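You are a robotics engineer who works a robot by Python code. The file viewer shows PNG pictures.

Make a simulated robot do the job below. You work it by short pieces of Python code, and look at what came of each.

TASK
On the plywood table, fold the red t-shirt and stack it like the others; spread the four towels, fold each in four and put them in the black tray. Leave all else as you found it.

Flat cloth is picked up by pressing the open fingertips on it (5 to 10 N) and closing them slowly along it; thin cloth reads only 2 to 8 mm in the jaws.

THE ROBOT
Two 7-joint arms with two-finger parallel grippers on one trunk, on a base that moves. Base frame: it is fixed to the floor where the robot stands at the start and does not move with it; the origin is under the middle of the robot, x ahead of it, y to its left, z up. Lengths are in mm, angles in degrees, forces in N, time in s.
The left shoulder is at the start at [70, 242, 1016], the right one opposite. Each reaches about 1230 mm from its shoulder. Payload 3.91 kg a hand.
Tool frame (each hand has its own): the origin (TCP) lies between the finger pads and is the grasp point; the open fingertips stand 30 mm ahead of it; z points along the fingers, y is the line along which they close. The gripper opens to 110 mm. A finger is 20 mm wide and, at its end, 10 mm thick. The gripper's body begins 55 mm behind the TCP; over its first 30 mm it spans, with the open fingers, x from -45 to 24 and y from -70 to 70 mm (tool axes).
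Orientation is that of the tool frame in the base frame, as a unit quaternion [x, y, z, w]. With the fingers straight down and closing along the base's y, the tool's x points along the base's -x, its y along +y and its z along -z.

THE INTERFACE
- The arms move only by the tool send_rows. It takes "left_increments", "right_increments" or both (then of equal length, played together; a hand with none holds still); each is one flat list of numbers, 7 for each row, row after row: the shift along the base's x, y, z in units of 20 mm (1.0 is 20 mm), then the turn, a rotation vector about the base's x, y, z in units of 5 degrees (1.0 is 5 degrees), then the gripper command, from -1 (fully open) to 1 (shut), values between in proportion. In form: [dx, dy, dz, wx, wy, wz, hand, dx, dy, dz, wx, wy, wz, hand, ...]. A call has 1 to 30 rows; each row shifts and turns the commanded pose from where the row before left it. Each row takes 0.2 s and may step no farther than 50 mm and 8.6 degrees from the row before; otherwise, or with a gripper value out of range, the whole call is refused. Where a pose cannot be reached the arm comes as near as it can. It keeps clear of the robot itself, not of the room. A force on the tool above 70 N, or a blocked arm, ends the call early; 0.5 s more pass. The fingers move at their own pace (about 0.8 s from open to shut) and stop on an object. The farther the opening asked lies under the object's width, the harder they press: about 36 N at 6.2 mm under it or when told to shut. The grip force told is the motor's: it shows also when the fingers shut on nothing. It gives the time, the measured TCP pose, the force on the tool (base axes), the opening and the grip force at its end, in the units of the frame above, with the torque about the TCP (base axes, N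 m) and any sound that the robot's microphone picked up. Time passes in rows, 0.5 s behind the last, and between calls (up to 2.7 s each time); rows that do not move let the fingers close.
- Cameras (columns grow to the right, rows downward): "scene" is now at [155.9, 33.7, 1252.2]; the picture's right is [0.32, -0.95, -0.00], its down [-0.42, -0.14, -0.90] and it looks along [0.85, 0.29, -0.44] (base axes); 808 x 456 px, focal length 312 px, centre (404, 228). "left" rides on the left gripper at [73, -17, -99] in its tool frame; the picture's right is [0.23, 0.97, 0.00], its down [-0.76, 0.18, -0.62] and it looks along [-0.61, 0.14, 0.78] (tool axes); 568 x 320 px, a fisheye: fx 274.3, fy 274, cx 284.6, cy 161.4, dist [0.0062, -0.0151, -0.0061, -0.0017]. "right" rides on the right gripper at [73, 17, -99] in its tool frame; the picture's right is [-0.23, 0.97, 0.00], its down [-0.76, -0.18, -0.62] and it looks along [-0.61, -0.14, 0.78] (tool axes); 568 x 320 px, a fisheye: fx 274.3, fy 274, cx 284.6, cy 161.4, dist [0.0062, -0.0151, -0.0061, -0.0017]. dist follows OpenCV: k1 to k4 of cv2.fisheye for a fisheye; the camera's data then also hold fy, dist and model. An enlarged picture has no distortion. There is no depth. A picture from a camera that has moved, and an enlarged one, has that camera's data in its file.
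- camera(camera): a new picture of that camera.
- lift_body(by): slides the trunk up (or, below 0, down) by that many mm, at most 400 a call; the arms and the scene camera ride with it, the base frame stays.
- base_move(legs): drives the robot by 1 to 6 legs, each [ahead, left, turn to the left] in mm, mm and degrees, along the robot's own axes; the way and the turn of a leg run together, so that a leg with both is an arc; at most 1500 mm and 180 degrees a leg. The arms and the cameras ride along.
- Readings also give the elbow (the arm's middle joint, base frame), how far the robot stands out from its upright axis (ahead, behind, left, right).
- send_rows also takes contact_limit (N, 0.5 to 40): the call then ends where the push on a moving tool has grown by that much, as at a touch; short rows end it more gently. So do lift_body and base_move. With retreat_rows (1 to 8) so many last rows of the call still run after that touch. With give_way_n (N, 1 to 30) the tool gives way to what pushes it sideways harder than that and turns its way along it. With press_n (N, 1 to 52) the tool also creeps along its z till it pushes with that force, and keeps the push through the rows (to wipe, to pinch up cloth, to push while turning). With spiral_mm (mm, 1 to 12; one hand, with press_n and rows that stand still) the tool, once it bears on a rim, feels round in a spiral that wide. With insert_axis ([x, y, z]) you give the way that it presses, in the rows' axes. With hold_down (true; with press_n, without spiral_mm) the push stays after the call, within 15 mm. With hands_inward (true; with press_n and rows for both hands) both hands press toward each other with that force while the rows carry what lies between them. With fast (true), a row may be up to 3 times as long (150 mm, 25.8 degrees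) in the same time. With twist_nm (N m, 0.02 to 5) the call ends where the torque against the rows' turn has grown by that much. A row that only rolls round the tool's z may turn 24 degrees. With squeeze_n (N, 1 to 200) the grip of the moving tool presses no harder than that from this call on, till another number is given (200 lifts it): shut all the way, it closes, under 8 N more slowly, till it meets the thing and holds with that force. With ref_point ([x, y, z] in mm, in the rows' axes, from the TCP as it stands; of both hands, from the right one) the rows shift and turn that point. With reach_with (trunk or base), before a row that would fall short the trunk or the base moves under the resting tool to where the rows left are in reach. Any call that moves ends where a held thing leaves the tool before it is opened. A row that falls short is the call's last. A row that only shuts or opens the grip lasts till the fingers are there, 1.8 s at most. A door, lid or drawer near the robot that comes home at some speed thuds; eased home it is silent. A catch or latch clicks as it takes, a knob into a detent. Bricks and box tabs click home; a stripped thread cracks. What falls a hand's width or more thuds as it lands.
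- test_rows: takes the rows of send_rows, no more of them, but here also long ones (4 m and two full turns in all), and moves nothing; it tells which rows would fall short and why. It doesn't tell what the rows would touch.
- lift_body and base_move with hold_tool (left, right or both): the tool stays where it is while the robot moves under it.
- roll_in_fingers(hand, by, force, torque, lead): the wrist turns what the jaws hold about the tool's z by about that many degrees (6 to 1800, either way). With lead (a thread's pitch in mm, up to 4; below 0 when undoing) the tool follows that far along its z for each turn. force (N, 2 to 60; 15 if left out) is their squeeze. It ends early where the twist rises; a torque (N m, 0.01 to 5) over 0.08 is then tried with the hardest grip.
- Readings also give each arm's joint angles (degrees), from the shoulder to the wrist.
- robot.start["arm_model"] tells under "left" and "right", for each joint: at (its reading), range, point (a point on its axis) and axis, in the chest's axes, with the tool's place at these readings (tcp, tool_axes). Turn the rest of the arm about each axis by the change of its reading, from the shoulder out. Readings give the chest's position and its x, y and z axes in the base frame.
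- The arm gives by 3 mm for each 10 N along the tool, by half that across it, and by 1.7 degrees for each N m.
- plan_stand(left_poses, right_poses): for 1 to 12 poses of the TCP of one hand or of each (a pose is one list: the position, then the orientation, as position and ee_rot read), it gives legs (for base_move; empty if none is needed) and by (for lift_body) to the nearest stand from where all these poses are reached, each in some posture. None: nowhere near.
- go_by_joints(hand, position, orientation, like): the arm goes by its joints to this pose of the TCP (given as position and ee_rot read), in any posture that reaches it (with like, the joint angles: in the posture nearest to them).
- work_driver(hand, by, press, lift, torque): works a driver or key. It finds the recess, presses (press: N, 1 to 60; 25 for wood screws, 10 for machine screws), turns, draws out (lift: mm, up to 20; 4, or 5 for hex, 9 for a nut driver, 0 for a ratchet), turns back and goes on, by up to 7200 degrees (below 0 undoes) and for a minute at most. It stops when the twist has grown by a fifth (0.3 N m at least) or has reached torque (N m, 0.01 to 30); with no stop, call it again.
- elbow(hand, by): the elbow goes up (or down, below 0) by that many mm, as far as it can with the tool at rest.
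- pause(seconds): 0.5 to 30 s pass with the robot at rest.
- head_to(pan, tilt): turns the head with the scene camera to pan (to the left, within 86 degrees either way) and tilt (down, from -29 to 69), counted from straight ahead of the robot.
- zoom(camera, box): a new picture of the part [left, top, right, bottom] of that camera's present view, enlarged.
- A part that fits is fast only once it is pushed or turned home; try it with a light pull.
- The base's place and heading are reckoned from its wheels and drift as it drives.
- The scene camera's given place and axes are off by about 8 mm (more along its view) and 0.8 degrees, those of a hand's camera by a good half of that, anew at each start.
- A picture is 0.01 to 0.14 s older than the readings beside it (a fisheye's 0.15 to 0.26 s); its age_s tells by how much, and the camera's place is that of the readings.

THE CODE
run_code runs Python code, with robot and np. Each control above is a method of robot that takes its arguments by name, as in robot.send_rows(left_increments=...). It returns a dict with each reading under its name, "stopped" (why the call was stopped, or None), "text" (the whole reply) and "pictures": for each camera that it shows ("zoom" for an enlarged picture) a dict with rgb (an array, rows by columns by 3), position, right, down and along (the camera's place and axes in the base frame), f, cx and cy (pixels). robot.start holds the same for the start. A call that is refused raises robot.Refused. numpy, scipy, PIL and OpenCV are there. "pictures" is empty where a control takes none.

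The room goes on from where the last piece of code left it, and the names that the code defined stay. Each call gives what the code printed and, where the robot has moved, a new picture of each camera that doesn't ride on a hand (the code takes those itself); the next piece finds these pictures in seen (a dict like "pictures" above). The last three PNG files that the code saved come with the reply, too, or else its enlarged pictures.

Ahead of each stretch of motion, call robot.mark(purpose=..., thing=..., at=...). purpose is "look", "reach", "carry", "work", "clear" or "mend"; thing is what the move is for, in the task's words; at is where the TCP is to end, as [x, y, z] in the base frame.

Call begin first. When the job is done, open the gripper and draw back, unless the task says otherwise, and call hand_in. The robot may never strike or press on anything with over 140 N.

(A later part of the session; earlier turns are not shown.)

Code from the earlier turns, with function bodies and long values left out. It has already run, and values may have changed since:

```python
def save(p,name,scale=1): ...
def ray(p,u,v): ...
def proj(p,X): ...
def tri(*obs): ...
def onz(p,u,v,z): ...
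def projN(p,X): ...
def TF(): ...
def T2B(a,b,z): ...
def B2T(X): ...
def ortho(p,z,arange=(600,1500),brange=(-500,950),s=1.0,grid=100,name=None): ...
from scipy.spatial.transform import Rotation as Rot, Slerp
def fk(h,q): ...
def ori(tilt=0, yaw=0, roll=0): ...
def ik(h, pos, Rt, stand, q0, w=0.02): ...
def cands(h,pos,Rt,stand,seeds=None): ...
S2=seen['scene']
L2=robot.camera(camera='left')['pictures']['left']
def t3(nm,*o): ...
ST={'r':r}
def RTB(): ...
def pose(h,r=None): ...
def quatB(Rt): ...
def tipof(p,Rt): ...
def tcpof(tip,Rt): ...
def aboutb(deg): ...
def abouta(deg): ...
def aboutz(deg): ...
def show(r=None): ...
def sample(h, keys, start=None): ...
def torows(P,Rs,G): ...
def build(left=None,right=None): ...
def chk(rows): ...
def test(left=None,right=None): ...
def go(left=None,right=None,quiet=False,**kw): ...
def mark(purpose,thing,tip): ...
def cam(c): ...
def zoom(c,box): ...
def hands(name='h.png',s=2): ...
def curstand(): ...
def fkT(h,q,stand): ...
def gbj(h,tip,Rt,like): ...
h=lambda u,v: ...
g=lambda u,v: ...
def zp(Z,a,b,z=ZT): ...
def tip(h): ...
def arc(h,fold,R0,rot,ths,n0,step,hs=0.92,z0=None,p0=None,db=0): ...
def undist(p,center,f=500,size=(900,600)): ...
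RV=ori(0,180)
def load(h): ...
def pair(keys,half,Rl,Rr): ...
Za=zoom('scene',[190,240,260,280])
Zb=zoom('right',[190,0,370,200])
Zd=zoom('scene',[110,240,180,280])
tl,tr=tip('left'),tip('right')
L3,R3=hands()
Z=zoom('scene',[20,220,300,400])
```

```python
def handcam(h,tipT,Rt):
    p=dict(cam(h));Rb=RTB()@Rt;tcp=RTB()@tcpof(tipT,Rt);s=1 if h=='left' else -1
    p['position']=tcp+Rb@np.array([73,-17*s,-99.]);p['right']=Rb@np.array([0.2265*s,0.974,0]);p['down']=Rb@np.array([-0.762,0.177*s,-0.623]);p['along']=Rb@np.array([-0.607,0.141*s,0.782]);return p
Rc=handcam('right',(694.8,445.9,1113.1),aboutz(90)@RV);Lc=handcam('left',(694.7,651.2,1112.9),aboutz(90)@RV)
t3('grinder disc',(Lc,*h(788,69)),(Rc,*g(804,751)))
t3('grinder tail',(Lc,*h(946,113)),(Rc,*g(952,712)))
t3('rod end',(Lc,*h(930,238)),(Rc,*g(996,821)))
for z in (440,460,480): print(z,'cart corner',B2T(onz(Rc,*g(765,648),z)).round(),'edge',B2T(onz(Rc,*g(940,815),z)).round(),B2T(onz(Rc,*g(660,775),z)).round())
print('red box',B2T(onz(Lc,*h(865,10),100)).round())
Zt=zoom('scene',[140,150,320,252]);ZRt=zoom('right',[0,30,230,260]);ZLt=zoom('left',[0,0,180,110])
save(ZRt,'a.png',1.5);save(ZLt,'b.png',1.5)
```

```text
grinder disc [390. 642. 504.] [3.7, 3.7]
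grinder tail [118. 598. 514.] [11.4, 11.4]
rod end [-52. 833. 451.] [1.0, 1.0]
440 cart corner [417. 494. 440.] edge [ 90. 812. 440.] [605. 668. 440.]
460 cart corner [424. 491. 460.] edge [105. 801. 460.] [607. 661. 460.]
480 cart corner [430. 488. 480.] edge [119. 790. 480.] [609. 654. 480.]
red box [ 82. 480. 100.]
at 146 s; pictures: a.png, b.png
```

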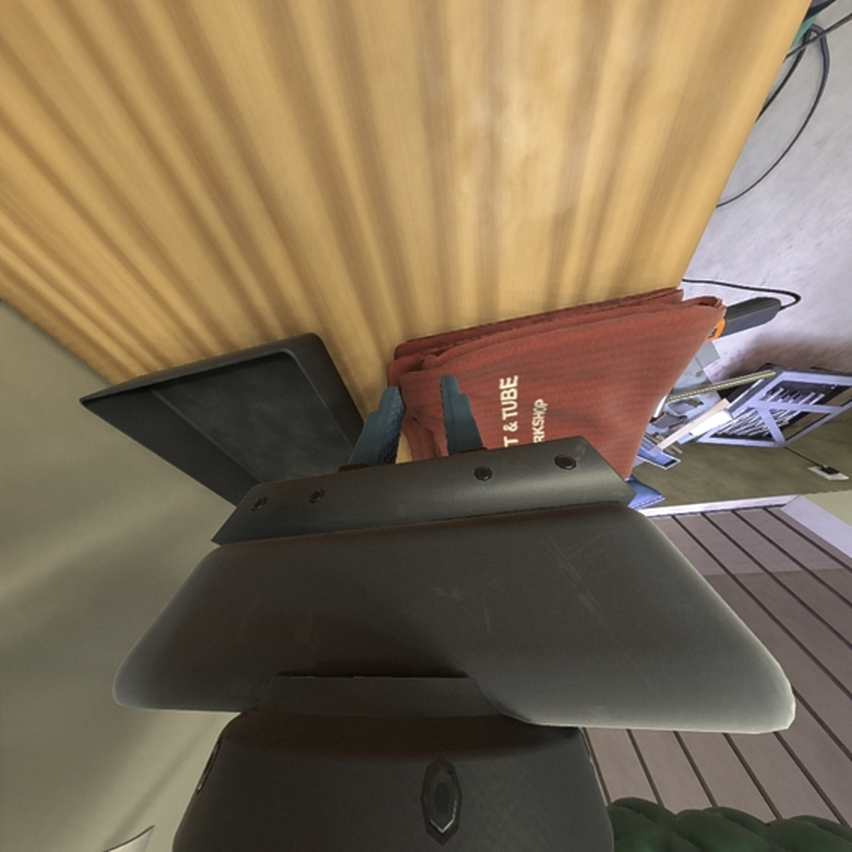

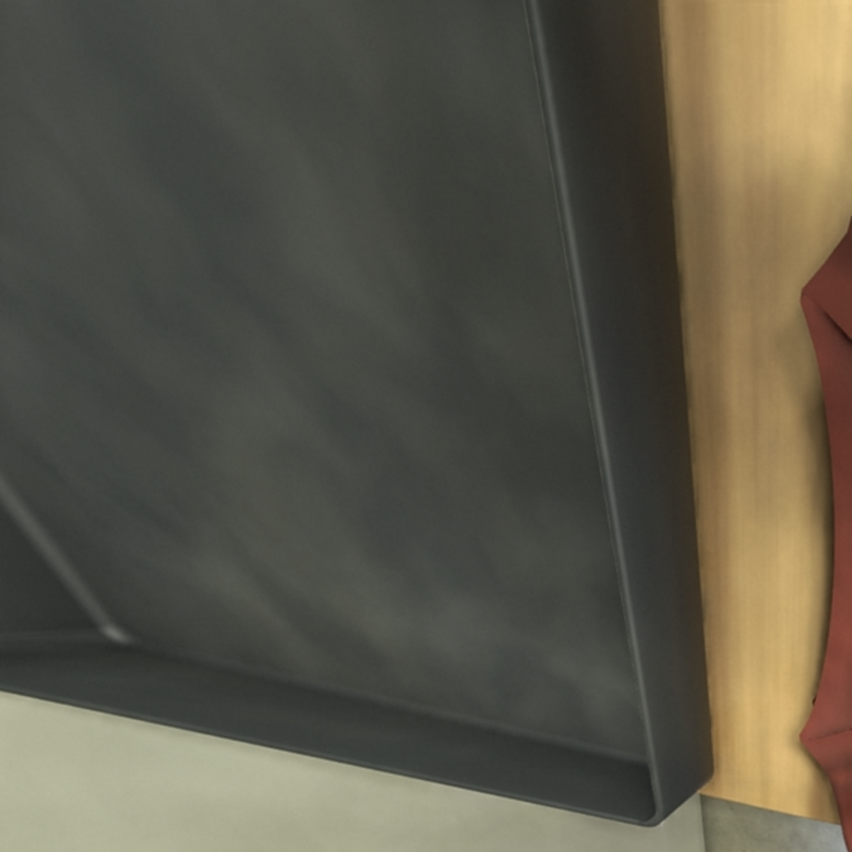

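```python
t3('near right rim',(R3,*g(252,787)),(S2,268,224.5))
t3('far right rim',(R3,*g(10,918)),(S2,294,171),(L2,*h(521,170)))
t3('near left rim',(L3,*h(260,197)),(S2,158,224),(L2,*h(735,63)))
print('base near right',B2T(onz(R3,*g(302,742),781)),'base near left',B2T(onz(L3,*h(318,133),781)))
for z in (840,850): print(z,B2T(onz(R3,*g(252,787),z)),B2T(onz(R3,*g(10,918),z)),B2T(onz(L3,*h(260,197),z)))
RLo=ori(0,90);RRo=ori(0,-90)
KP=[('white',1270,648,460,1160,135),('green',1265,-178,-358,1160,135),('pull',900,220,20,1420,90),('touch',1170,220,20,1250,50),('near',700,220,20,805,45),('far',1150,220,20,810,-35),('tray touch',1380,605,435,900,15),('tray end',1260,605,435,810,40),('tray near',1150,605,435,830,0)]
def reachrep(stand):
    print('stand',stand)
    for nm,a,bl,br,z,t in KP:
        s=''
        for hh,b,R0 in (('left',bl,RLo),('right',br,RRo)):
            Rt=aboutb(t)@R0
            q,e,pts=ik(hh,tcpof((a,b,z),Rt),Rt,stand,[70,45,-90,100,60-t*0.9,-80,0],w=np.array([.02,.02,.1,.02,.001,.001,.001]))
            s+=f' | {hh[0]} {q.round().astype(int).tolist()} e{e:.0f}'
        print('  ',nm,s)
reachrep((340,110,1310,0))
```

```text
near right rim [1105.  367.  834.] [1.2, 1.2]
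far right rim [1374.  360.  849.] [3.7, 1.9, 5.6]
near left rim [1096.  672.  846.] [2.6, 2.3, 4.8]
base near right [1101.64  361.97  781.  ] base near left [1091.85  666.46  781.  ]
840 [1102.34  365.86  840.  ] [1394.54  357.67  840.  ] [1098.33  677.99  840.  ]
850 [1095.05  364.34  850.  ] [1373.75  356.54  850.  ] [1092.75  672.18  850.  ]
stand (340, 110, 1310, 0)
   white  | l [66, 62, -90, 85, -81, -71, 65] e0 | r [66, -12, -90, 53, -70, -81, 23] e0
   green  | l [66, -5, -90, 63, -70, -82, 21] e0 | r [66, 59, -90, 90, -79, -72, 58] e0
   pull  | l [114, 39, -90, 144, 29, -107, 8] e74 | r [112, 37, -88, 144, 28, -110, 7] e67
   touch  | l [97, 42, -89, 117, 49, -80, -12] e0 | r [97, 41, -89, 117, 48, -81, -11] e0
   near  | l [21, 46, -92, 144, -25, -97, -2] e0 | r [21, 44, -92, 143, -25, -99, -3] e0
   far  | l [69, 22, -90, 63, 100, -101, -48] e0 | r [69, 20, -90, 62, 100, -101, -47] e0
   tray touch  | l [77, 41, -90, 54, 83, -63, -75] e0 | r [77, -23, -90, 17, 71, -65, -47] e40
   tray end  | l [64, 58, -90, 85, 46, -36, -39] e0 | r [64, -10, -90, 54, 27, -67, -11] e0
   tray near  | l [70, 58, -90, 85, 81, -72, -62] e0 | r [70, -10, -90, 54, 72, -82, -25] e0
at 146 s; pictures: none, as the robot has not moved
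```

```python
mark('reach','white towel',(960,624,1030))
r=robot.base_move(legs=[[71,128,8.7]],hold_tool='both');ST['r']=r;show()
r=robot.lift_body(by=75);ST['r']=r;show()
print(r['robot x, y, heading'],r['chest position'],r['stands out']);stand=curstand();print(stand)
```

```text
t 149.8 stopped: None
left tip [959.2 627.1 927. ] z [-0.  0. -1.] F [-0.1  0.   0. ] open 30.4 gf 0.0 q [76, 68, -80, 112, 84, -89, 126] elb [ 520.  878. 1165.]
right tip [960.7 408.6 927.6] z [ 0.01 -0.   -1.  ] F [-0.1  0.3 -0.2] open 29.9 gf 0.1 q [83, 10, -89, 98, 82, -91, 6] elb [ 968.  -98. 1153.]
t 151.2 stopped: None
left tip [ 959.7  627.2 1001.5] z [-0.  0. -1.] F [0.1 0.1 0.2] open 30.4 gf 0.1 q [76, 68, -80, 112, 84, -89, 126] elb [ 520.  878. 1240.]
right tip [ 960.7  408.3 1001.6] z [ 0.01 -0.   -1.  ] F [ 0.3 -0.1 -0.4] open 29.9 gf 0.0 q [83, 10, -89, 98, 82, -91, 6] elb [ 967.  -99. 1228.]
[270.3, 211.4, 27.6] [279.5, 222.2, 1290.0] [760.0, 270.0, 820.0, 360.0]
(np.float64(318.2030146981743), np.float64(109.4475667171833), 1290.0, np.float64(8.700000000000003))
at 151 s; pictures: scene
```

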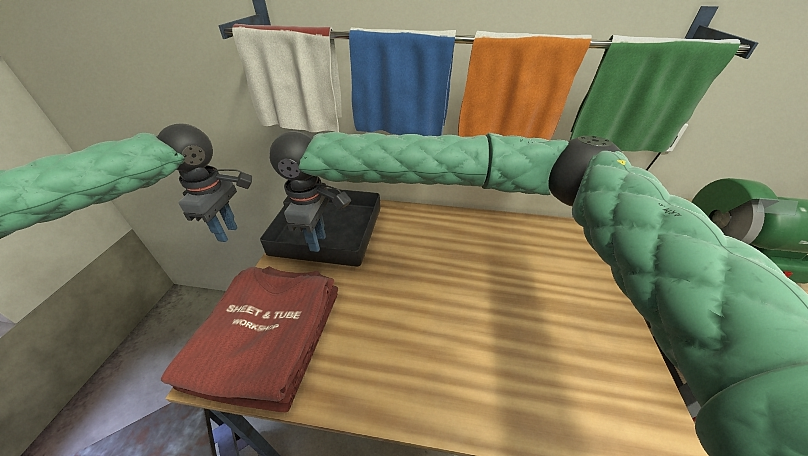

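```python
S3=seen['scene']
print('table near-left corner now',B2T(onz(S3,167,394,773)),'before',B2T(onz(S2,40,393,773)))
print('tray near right base now',B2T(onz(S3,362,266,773)),'before',B2T(onz(S2,273,241,773)))
UL=aboutb(135)@RLo;UR=aboutb(135)@RRo
kl=[];kr=[];tl,tr=tip('left'),tip('right');N=28
for n in (4,8,12,16,20,24,28):
    s=n/N;e=s*s*(3-2*s)*0.5+0.5*s
    kl.append((n,tl+(np.array([1195,650,1085])-tl)*e,aboutb(135*s)@ori(0,270-180*s),30+26*s))
    kr.append((n,tr+(np.array([1195,455,1085])-tr)*e,aboutb(135*s)@RRo,30+26*s))
test(kl,kr)
```

```text
table near-left corner now [670.91 691.04 773.  ] before [667.31 695.65 773.  ]
tray near right base now [1096.39  360.81  773.  ] before [1098.76  368.67  773.  ]
left 28 rows, max step 10.0 max turn 8.1
right 28 rows, max step 10.2 max turn 4.8
every row is in reach
at 151 s; pictures: scene
```

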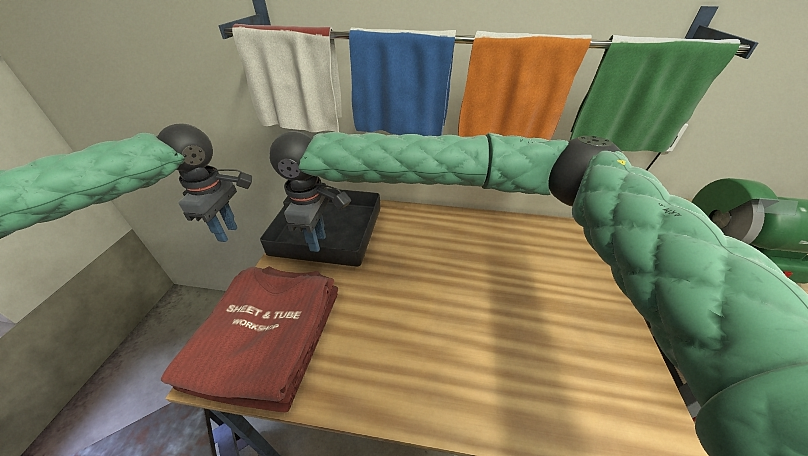

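```python
mark('reach','white towel, front corners',(1174,650,1064))
go(kl,kr)
L3,R3=hands()
save(zoom('scene',[220,15,420,190]),'a.png',1.5)
```

```text
t 157.3 stopped: None
left tip [1194.1  649.6 1085.1] z [ 0.71 -0.    0.71] F [-0.8  0.8 -0.2] open 55.4 gf 0.1 q [55, 54, -77, 87, -91, -66, 63] elb [ 585.  816. 1098.]
right tip [1194.7  455.5 1085.3] z [ 0.71 -0.    0.7 ] F [1.4 2.3 0.6] open 54.9 gf 0.0 q [82, -4, -121, 70, -40, -108, 27] elb [ 943.   28. 1196.]
["left joints allow a turn about the tool's z of: [230.0, -100.0]", "right joints allow a turn about the tool's z of: [150.0, -210.0]"]
at 157 s; pictures: scene, h.png, a.png
```

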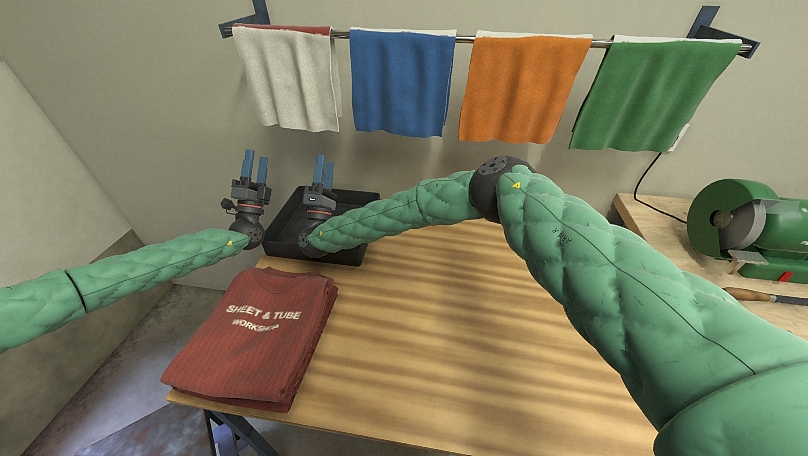

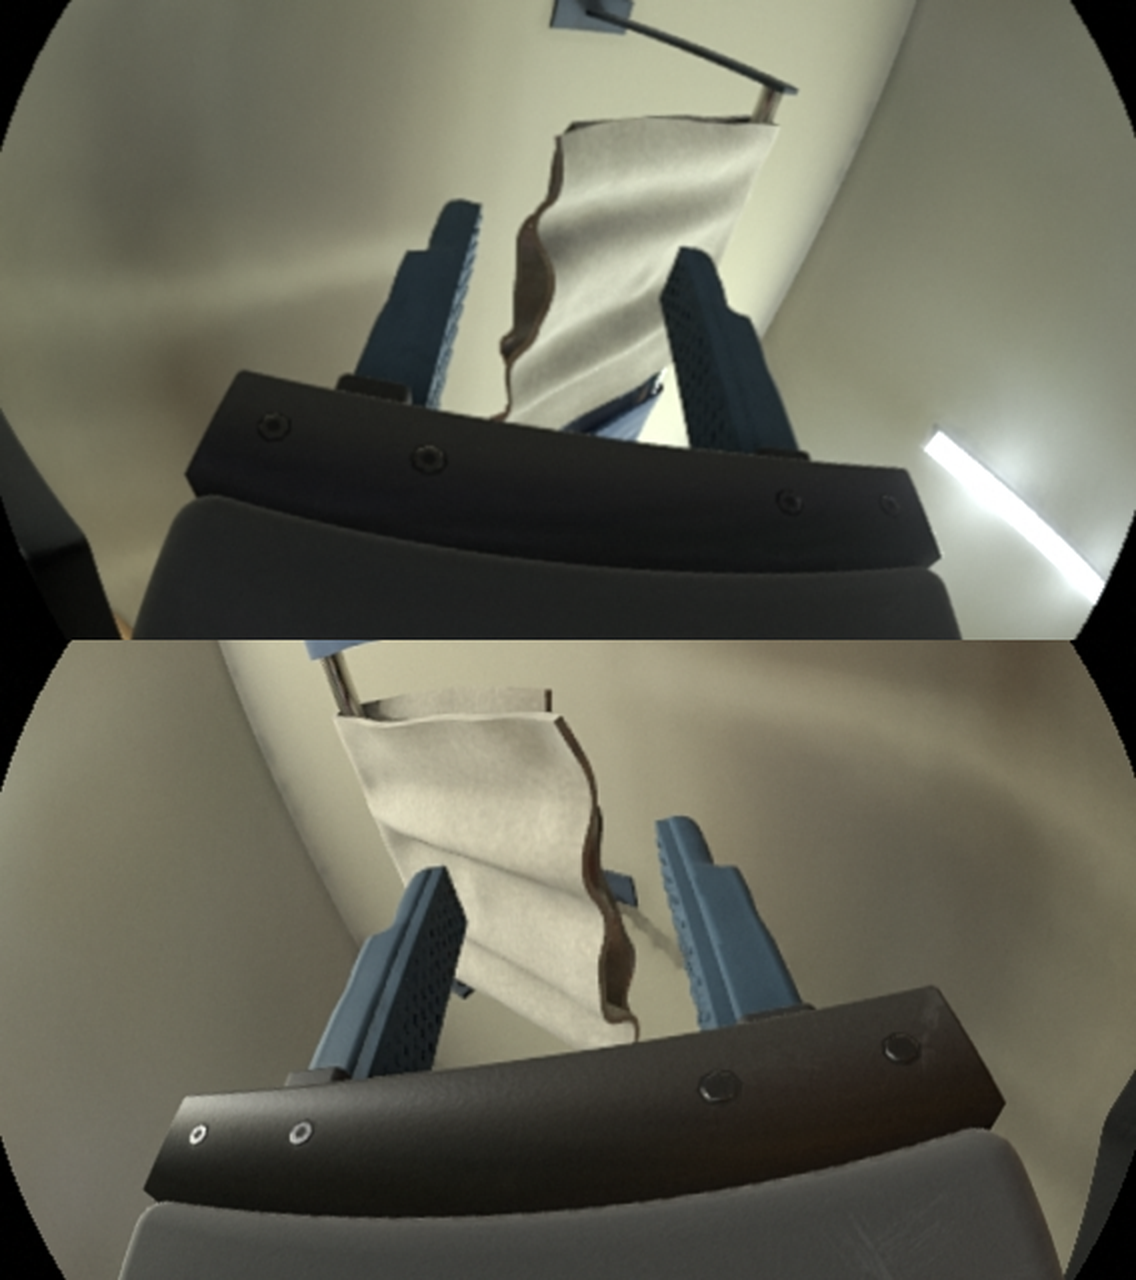

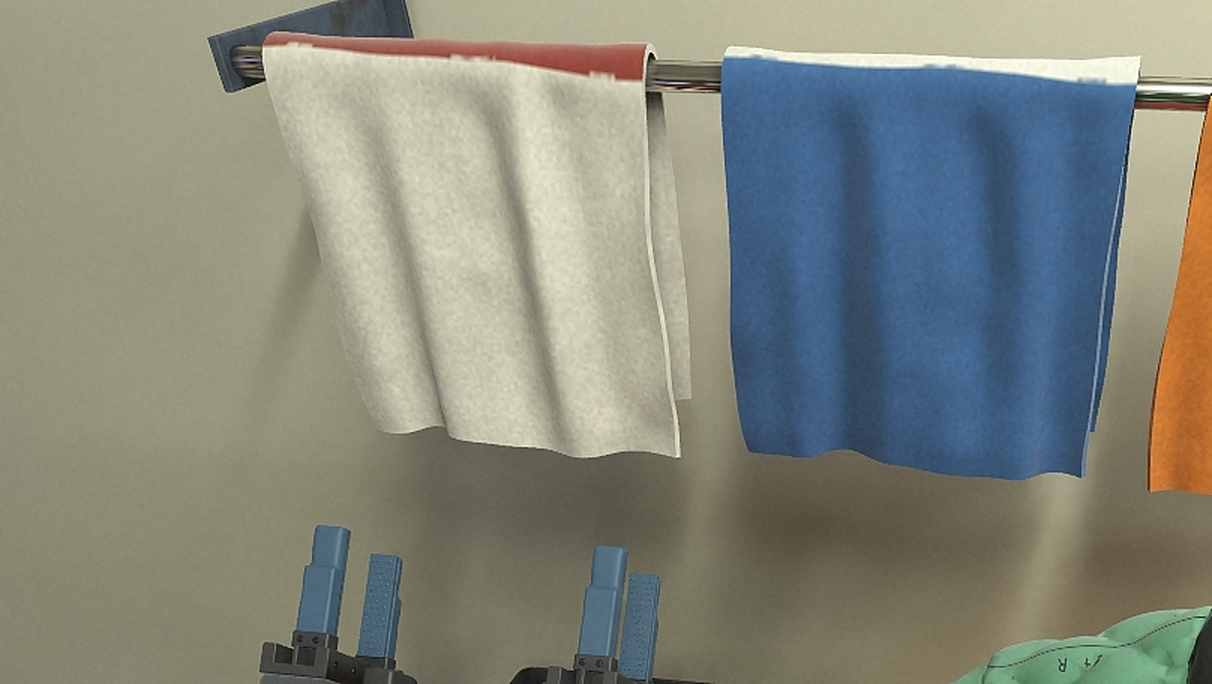

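```python
def toolpt(hh,v):
    p,Rm=pose(hh);return RTB()@(p+Rm@np.array(v,float))
def hres(hh,p,obs):
    out=[]
    for v,px in obs:
        X=toolpt(hh,v);o,d=ray(p,*px);e=(X-o)-d*((X-o)@d);out.append((RTB()@pose(hh)[1]).T@e)
    return np.array(out)
wl=ST['r']['left_opening']/2;wr=ST['r']['right_opening']/2
eL=hres('left',L3,[((10,-wl,30),h(482,203)),((10,wl,30),h(681,247)),((-10,wl,30),h(660,297))]);print(eL)
eR=hres('right',R3,[((10,-wr,30),g(446,866)),((-10,-wr,30),g(468,921)),((10,wr,30),g(655,820))]);print(eR)
Zs=zoom('scene',[220,15,420,190]);
for hh,w,px in (('left',wl,(333,526)),('left',-wl,(386,555)),('right',-wr,(610,547)),('right',wr,(645,574))):
    print(hh,[proj(Zs,toolpt(hh,(0,y,30)))*1.5 for y in (w,w+np.sign(w)*8)],px)
```

```text
[[ 0.4  -2.86  0.03]
 [ 0.63 -2.16  1.12]
 [-1.26 -2.28  0.01]]
[[-3.14  4.37  0.18]
 [-4.08  4.72 -0.72]
 [-2.81  2.66 -1.47]]
left [array([343.16, 521.6 ]), array([336.26, 517.82])] (333, 526)
left [array([387.49, 545.97]), array([393.44, 549.25])] (386, 555)
right [array([618.  , 542.48]), array([613.57, 538.78])] (610, 547)
right [array([646.17, 566.04]), array([649.98, 569.22])] (645, 574)
at 157 s; pictures: 201_zoom.png
```

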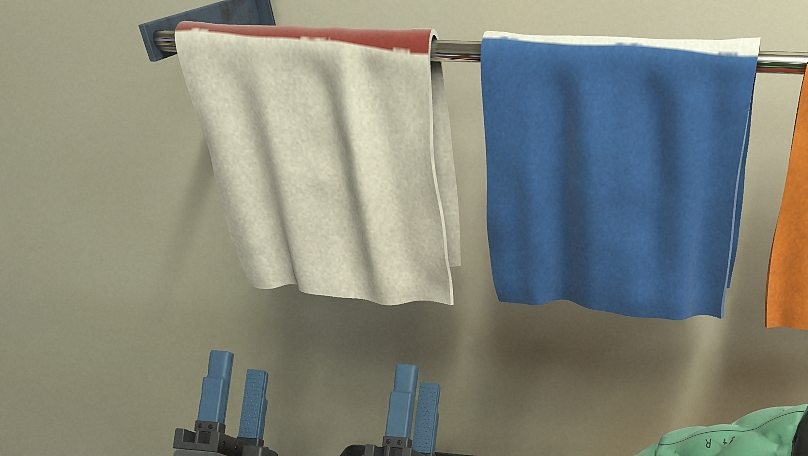

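```python
HC={'left':eL.mean(0),'right':eR.mean(0)}
def fix(p,c):
    p=dict(p)
    if c=='scene':
        sc=seen['scene'] if 'scene' in seen else S3
        Rc_=Rot.from_rotvec(np.radians(0.26)*np.array(sc['right'])+np.radians(0.10)*np.array(sc['down'])).as_matrix()
        for k in ('right','down','along'): p[k]=Rc_@np.array(p[k])
    else:
        p['position']=np.array(p['position'])+RTB()@pose(c)[1]@HC[c]
    return p
def cam(c): return fix(robot.camera(camera=c)['pictures'][c],c)
def zoom(c,box): return fix(robot.zoom(camera=c,box=[int(x) for x in box])['pictures']['zoom'],c)
Zs=zoom('scene',[220,15,420,190]);L3,R3=cam('left'),cam('right')
for hh,w,px in (('left',wl,(333,526)),('left',-wl,(386,555)),('right',-wr,(610,547)),('right',wr,(645,574))):
    print(hh,proj(Zs,toolpt(hh,(0,w+np.sign(w)*4,30)))*1.5,px)
z15=lambda u,v:(u/1.5,v/1.5)
t3('front right',(Zs,*z15(679,458)),(R3,*g(557,717)),(L3,*h(492,419)))
t3('front right 2',(Zs,*z15(679,458)),(R3,*g(557,717)))
t3('back right',(Zs,*z15(690,399)),(R3,*g(548,690)))
t3('front left',(Zs,*z15(380,431)),(L3,*h(558,137)),(R3,*g(637,1043)))
t3('front left 2',(Zs,*z15(380,431)),(L3,*h(558,137)))
t3('top right',(Zs,*z15(645,82)),(R3,*g(338,716)))
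t3('top left',(Zs,*z15(264,48)),(L3,*h(777,126)))
print([B2T(onz(L3,*h(u,v),1136)).round() for u,v in [(558,137),(555,175),(540,212),(549,260),(547,300),(520,340),(510,370)]])
print([B2T(onz(R3,*g(u,v),1134)).round() for u,v in [(557,717),(580,755),(594,800),(586,860),(602,920),(602,990)]])
```

```text
left [337.77 525.36] (333, 526)
left [388.49 553.24] (386, 555)
right [613.86 546.36] (610, 547)
right [646.12 573.33] (645, 574)
front right [1268.  441. 1145.] [16.7, 8.6, 17.7]
front right 2 [1252.  431. 1135.] [0.8, 0.8]
back right [1277.  427. 1167.] [0.9, 0.9]
front left [1264.  646. 1146.] [13.1, 3.2, 14.1]
front left 2 [1257.  653. 1137.] [0.0, 0.0]
top right [1254.  421. 1360.] [0.6, 0.6]
top left [1258.  651. 1368.] [2.7, 2.7]
[array([1256.,  654., 1136.]), array([1252.,  639., 1136.]), array([1256.,  620., 1136.]), array([1245.,  602., 1136.]), array([1240.,  583., 1136.]), array([1250.,  551., 1136.]), array([1252.,  529., 1136.])]
[array([1251.,  430., 1134.]), array([1257.,  448., 1134.]), array([1259.,  469., 1134.]), array([1248.,  491., 1134.]), array([1249.,  522., 1134.]), array([1239.,  557., 1134.])]
at 157 s; pictures: 202_zoom.png
```

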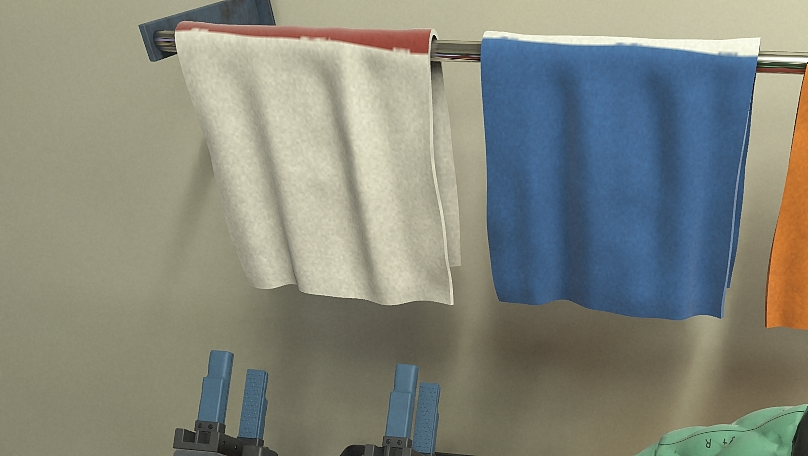

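```python
EL=np.array([1253,635,1137.]);ER=np.array([1256,449,1135.])
mark('reach','white towel, front corners',tcpof(EL+[10,0,19],UL))
kl=[(3,EL+[-15,3,-14],UL,56),(6,EL+[18,0,18],UL,56),(10,EL+[10,0,20],UL,0),(12,None)]
kr=[(3,ER+[-15,2,-14],UR,56),(6,ER+[18,0,18],UR,56),(10,ER+[10,0,20],UR,0),(12,None)]
go(kl,kr)
L3,R3=hands()
```

```text
t 160.4 stopped: None
left tip [1263.4  635.3 1157.2] z [0.71 0.   0.71] F [-0.8  0.9 -0.2] open 3.1 gf 35.9 q [60, 49, -75, 82, -89, -60, 63] elb [ 635.  793. 1111.]
right tip [1266.5  449.6 1155.3] z [0.71 0.   0.71] F [1.9 2.  1. ] open 2.9 gf 35.8 q [84, -2, -115, 65, -42, -98, 28] elb [ 950.   13. 1218.]
["left joints allow a turn about the tool's z of: [230.0, -100.0]", "right joints allow a turn about the tool's z of: [150.0, -220.0]"]
at 161 s; pictures: scene, h.png
```

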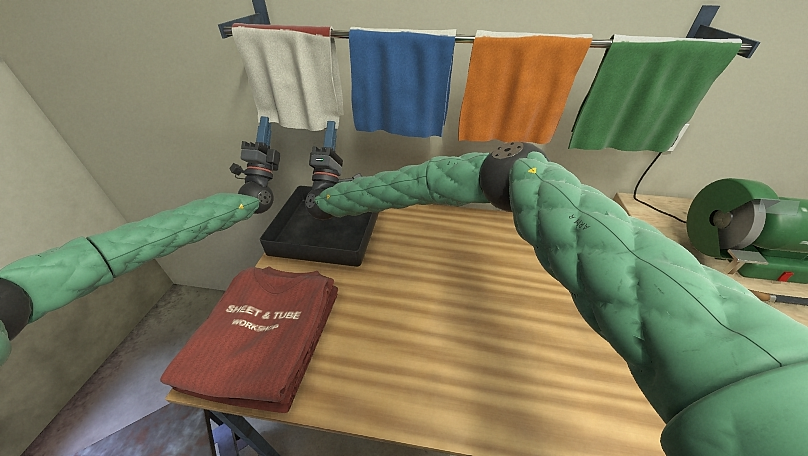

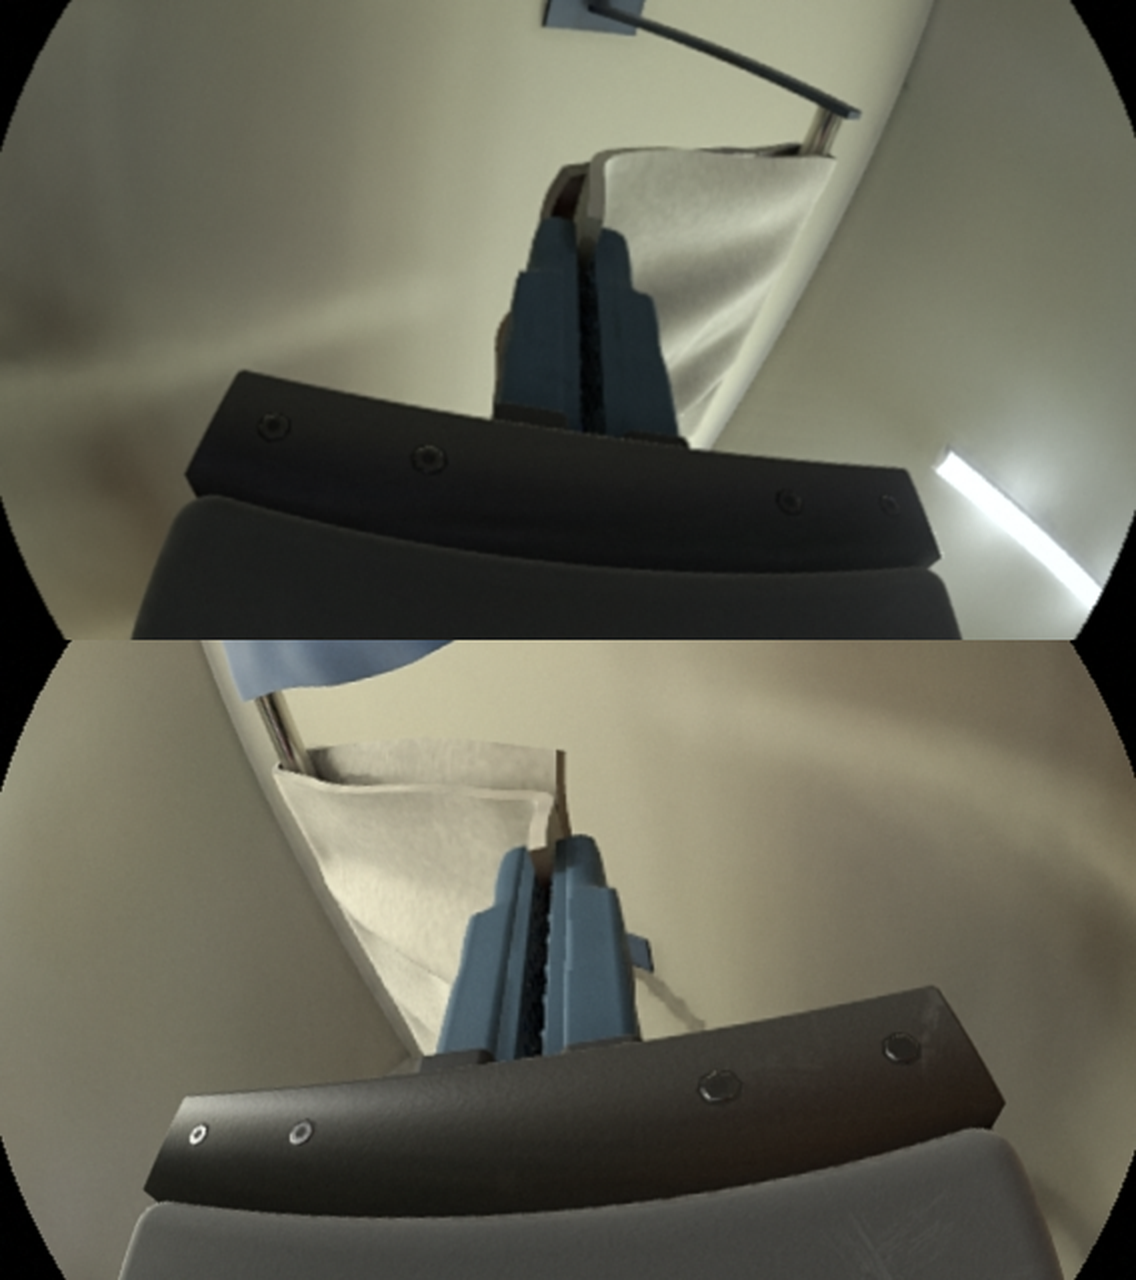

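```python
def duo(keys,half=96):
    # keys: (row,(a,b,z),tilt[,opening]) for the point between the two hands, side by side along b
    kl=[(k[0],np.array(k[1])+[0,half,0],aboutb(k[2])@RLo)+tuple(k[3:]) for k in keys]
    kr=[(k[0],np.array(k[1])-[0,half,0],aboutb(k[2])@RRo)+tuple(k[3:]) for k in keys]
    return kl,kr
kl,kr=duo([(4,(1190,542,1165),131),(8,(1085,542,1220),116),(12,(990,542,1315),96),(16,(920,542,1410),76),(20,(870,540,1480),60)])
mark('carry','white towel',(850,636,1495))
test(kl,kr);go(kl,kr)
L3,R3=hands()
```

```text
left 20 rows, max step 37.2 max turn 5.0
right 20 rows, max step 37.2 max turn 5.0
right hand would fall short: row 16, 17, 18, 19, 20 (row 16: the arm would meet the robot's body; short by 20.0 mm and 4.0 degrees; another posture of the arm reaches the last pose; with reach_with the robot looks for a place from which the rows are in reach)
t 164.7 stopped: None
left tip [ 919.8  638.4 1410.3] z [ 0.97  0.   -0.24] F [-0.9  0.2 -0.7] open 2.6 gf 36.0 q [86, 90, -60, 135, 55, -50, -38] elb [ 313.  902. 1307.]
right tip [ 931.5  445.3 1395. ] z [ 0.98  0.   -0.18] F [1.2 1.8 0.9] open 2.9 gf 36.5 q [58, -19, -52, 113, -38, -116, -54] elb [ 833.  149. 1047.]
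["right hand out of reach, approached as far as the arm can: row 16 (row 16: the arm would meet the robot's body; short by 20.0 mm and 4.0 degrees)", "left joints allow a turn about the tool's z of: [130.0, -210.0]", "right joints allow a turn about the tool's z of: [0.0, -110.0]"]
at 165 s; pictures: scene, h.png
```

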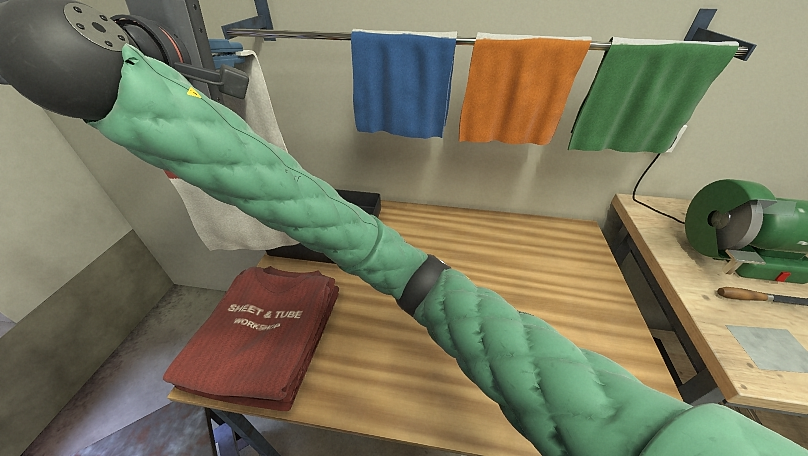

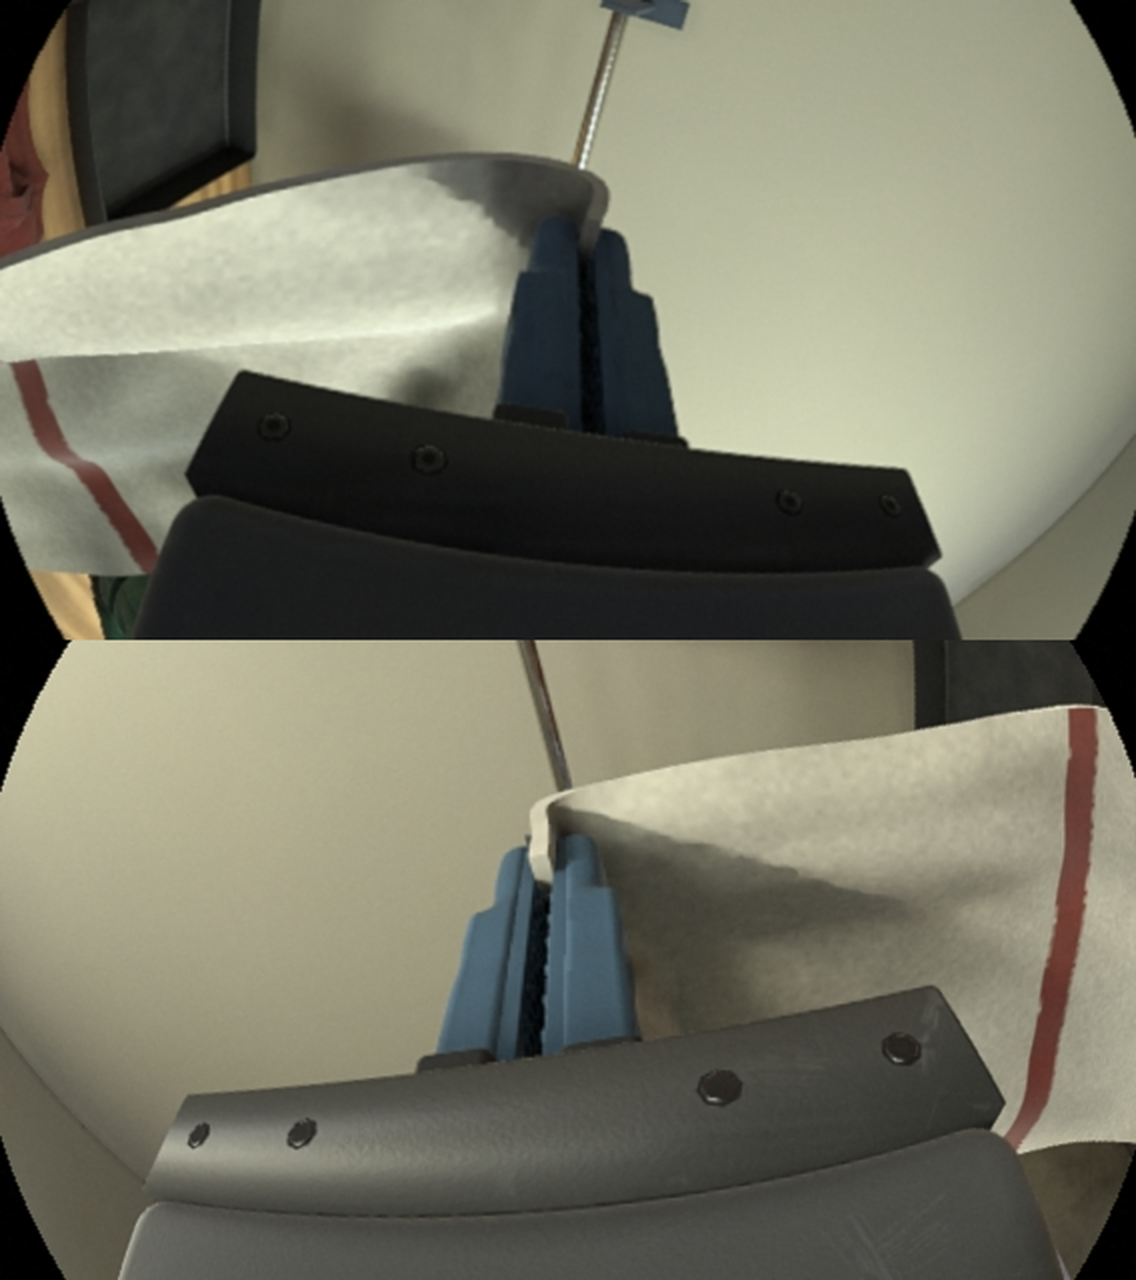

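```python
def safe(left=None,right=None,**kw):
    rows=build(left,right)
    t=robot.test_rows(**{h+'_increments':v[:30].ravel().tolist() for h,v in rows.items()})['text']
    if 'every row is in reach' not in t:
        print(t);raise RuntimeError('not in reach')
    return go(left,right,**kw)
BC=150
kl,kr=duo([(4,(960,470,1395),72),(9,(1060,310,1350),63),(14,(1140,185,1295),56),(17,(1165,BC,1270),52)])
mark('carry','white towel',(1142,BC+96,1288))
safe(kl,kr)
L3,R3=hands()
```

```text
right hand would fall short: row 1, 2, 3, 4 (row 1: the arm would meet the robot's body; short by 9.0 mm and 1.0 degrees; another posture of the arm reaches the last pose; with reach_with the robot looks for a place from which the rows are in reach)
Traceback (most recent call last):
  File "code63", line 11, in <module>
    safe(kl,kr)
    ~~~~^^^^^^^
  File "code63", line 6, in safe
    print(t);raise RuntimeError('not in reach')
             ^^^^^^^^^^^^^^^^^^^^^^^^^^^^^^^^^^
RuntimeError: not in reach
at 165 s; pictures: scene
```

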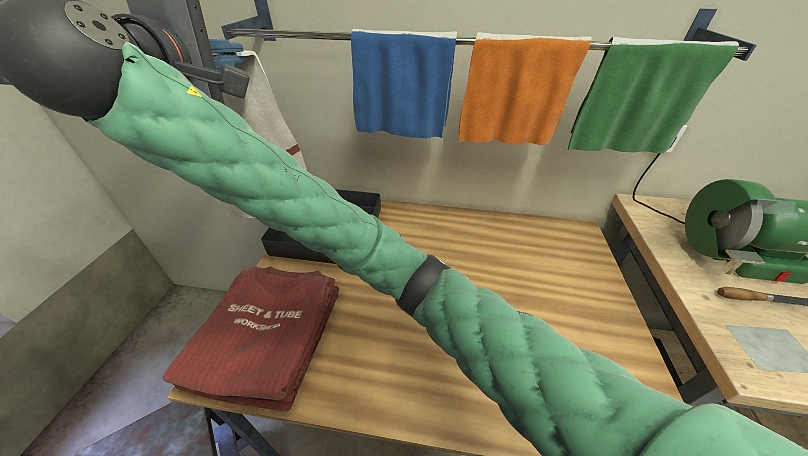

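```python
kl,kr=duo([(4,(1000,480,1385),79),(9,(1085,320,1345),68),(14,(1145,190,1295),57),(17,(1165,BC,1270),52)])
safe(kl,kr)
L3,R3=hands()
```

```text
t 172.3 stopped: None
left tip [1165.   245.3 1269.8] z [ 0.79  0.   -0.61] F [-0.4  0.1 -0.5] open 2.6 gf 36.5 q [87, 32, -73, 112, 44, -86, -23] elb [ 792.  687. 1277.]
right tip [1164.1   53.6 1269.4] z [ 0.79 -0.   -0.62] F [0.8 1.7 0.3] open 2.6 gf 35.7 q [47, 5, -14, 120, -3, -116, -72] elb [850. -94. 951.]
["left joints allow a turn about the tool's z of: [190.0, -260.0]", "right joints allow a turn about the tool's z of: [70.0, -160.0]"]
at 173 s; pictures: scene, h.png
```

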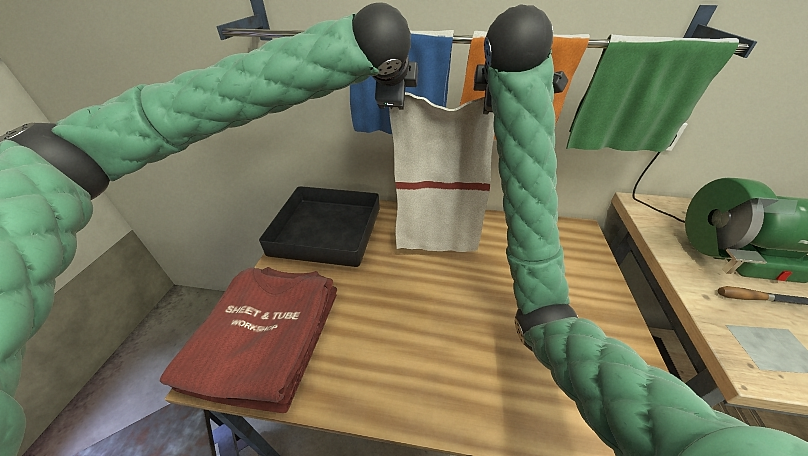

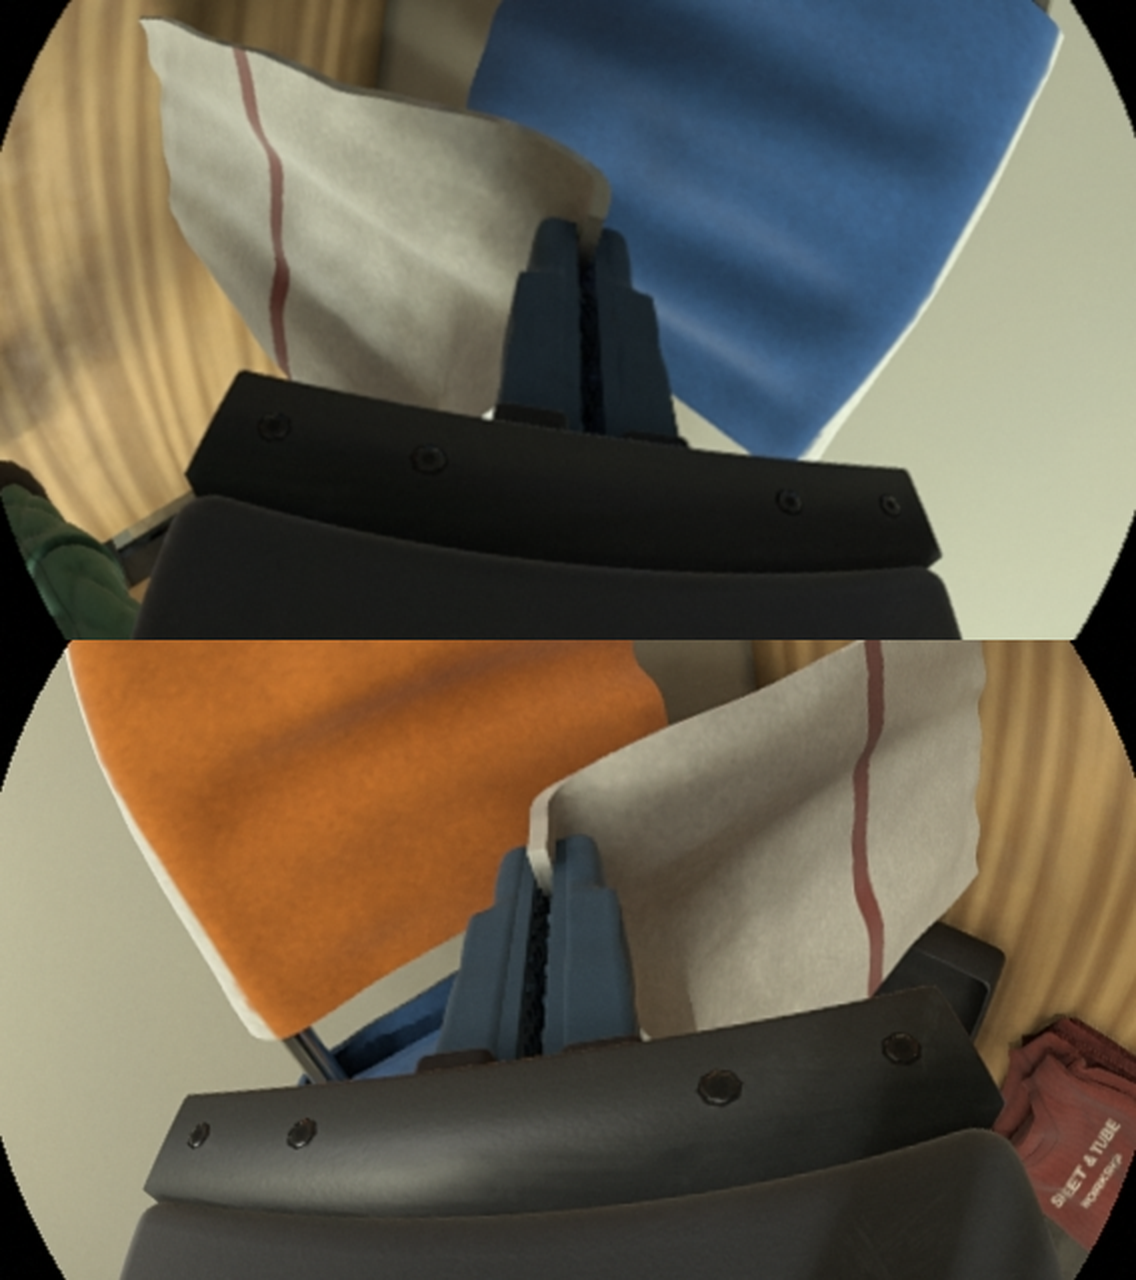

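```python
mark('mend','right elbow clear of the table',(1142,54,1288))
ST['r']=robot.elbow(hand='right',by=330);show()
Z=zoom('scene',[340,70,540,270]);save(Z,'a.png',2)
def ona(p,u,v,a):
    o,d=ray(p,u,v);o=B2T(o);d=B2T(d);return (o+d*(a-o[0])/d[0]).round()
```

```text
t 176.1 stopped: None
left tip [1165.3  243.3 1269.9] z [ 0.79  0.   -0.61] F [-0.2  0.1 -0.8] open 2.6 gf 36.1 q [87, 32, -73, 112, 44, -85, -23] elb [ 792.  689. 1281.]
right tip [1164.8   52.  1269.4] z [ 0.79 -0.   -0.62] F [1.  1.8 0. ] open 2.6 gf 35.6 q [85, 46, -70, 120, 44, -94, -17] elb [ 879. -419. 1273.]
at 176 s; pictures: scene, a.png
```

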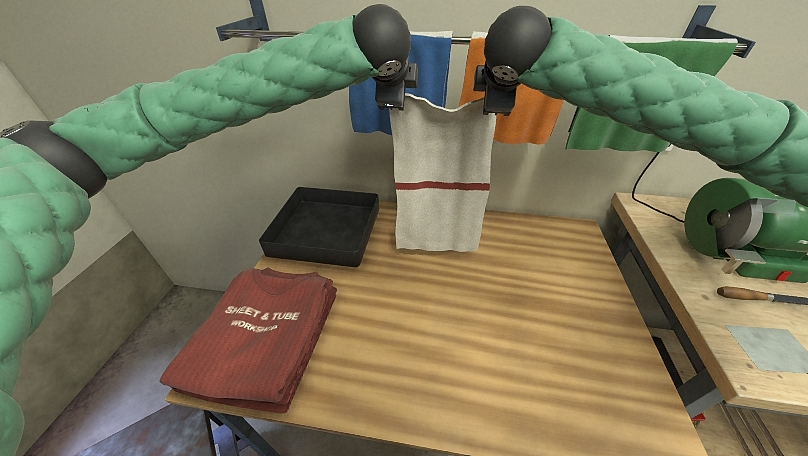

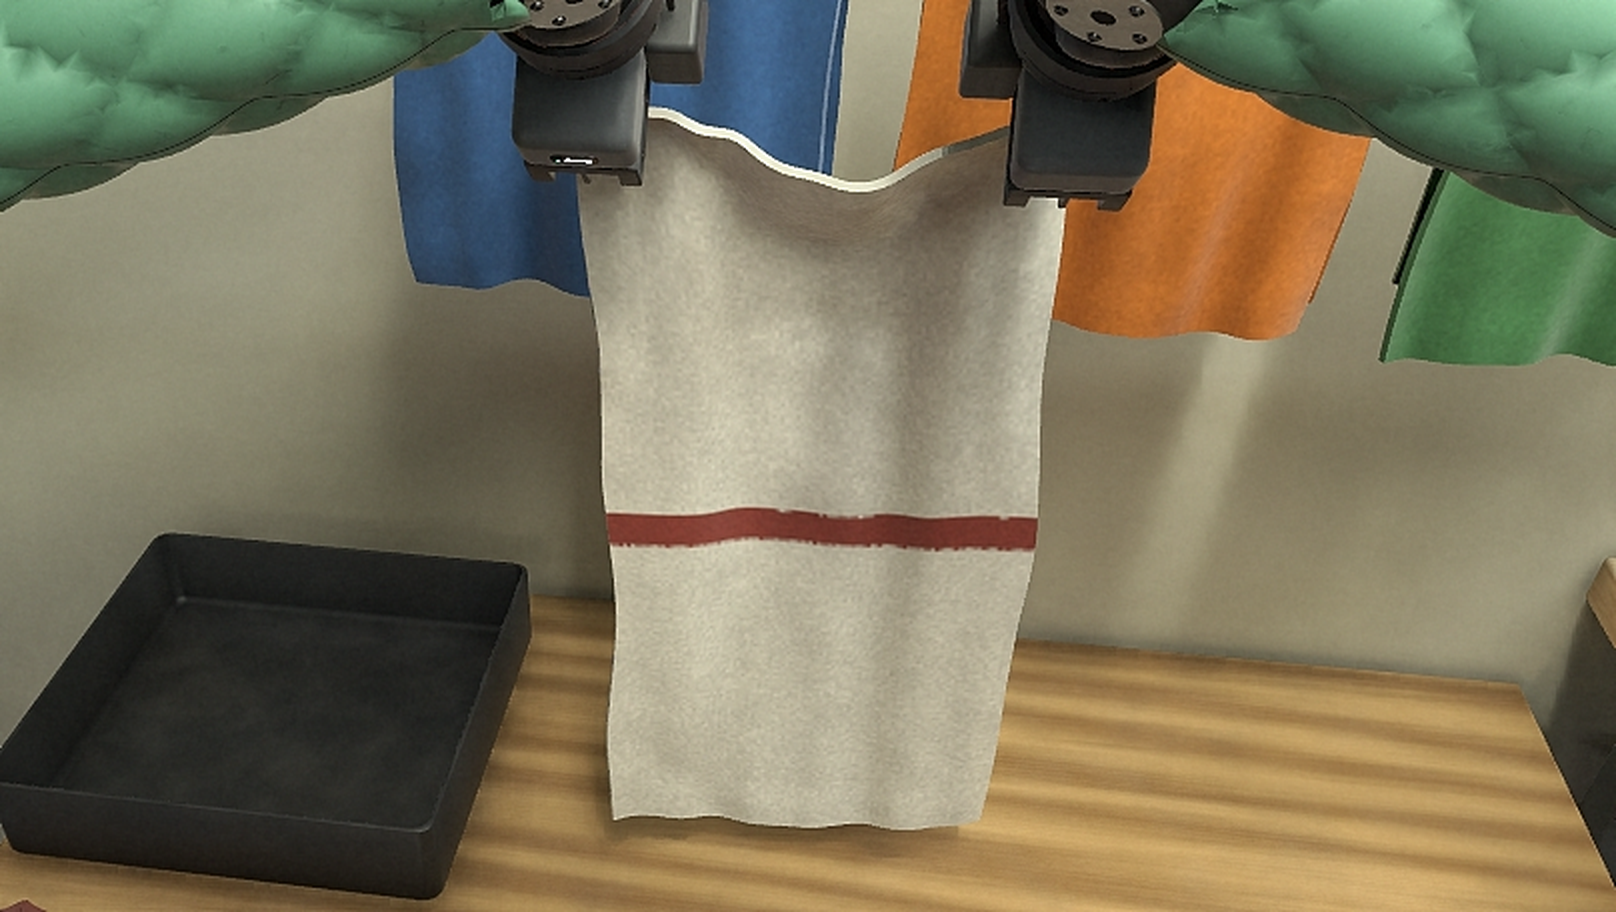

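```python
for nm,px in {'stripe L':(607,530),'stripe R':(1036,534),'bottom L':(612,820),'bottom R':(980,820),'sag':(850,187)}.items(): print(nm,ona(Z,px[0]/2,px[1]/2,1182))
kl,kr=duo([(3,(1150,BC,1222),52),(7,(1070,BC,1150),51),(12,(950,BC,1045),50),(17,(840,BC,930),48),(21,(762,BC,850),46),(24,(730,BC,802),45)],half=99)
test(kl,kr)
```

```text
stripe L [1182.  259. 1027.]
stripe R [1182.   12. 1049.]
bottom L [1182.  260.  782.]
bottom R [1182.    8.  819.]
sag [1182.  135. 1239.]
left 24 rows, max step 32.7 max turn 0.5
right 24 rows, max step 32.7 max turn 0.5
left hand would fall short: row 18, 19 (row 18: joint 4 at its end (1 is at the shoulder); short by 10.0 mm and 0.0 degrees; another posture of the arm reaches the last pose; with reach_with the robot looks for a place from which the rows are in reach)
right hand would fall short: row 13, 14, 15, 16, 17, 18, 19, 20, 21, 22 (row 13: joint 4 at its end (1 is at the shoulder); short by 11.0 mm and 0.0 degrees; another posture of the arm reaches the last pose; with reach_with the robot looks for a place from which the rows are in reach)
at 177 s; pictures: scene
```

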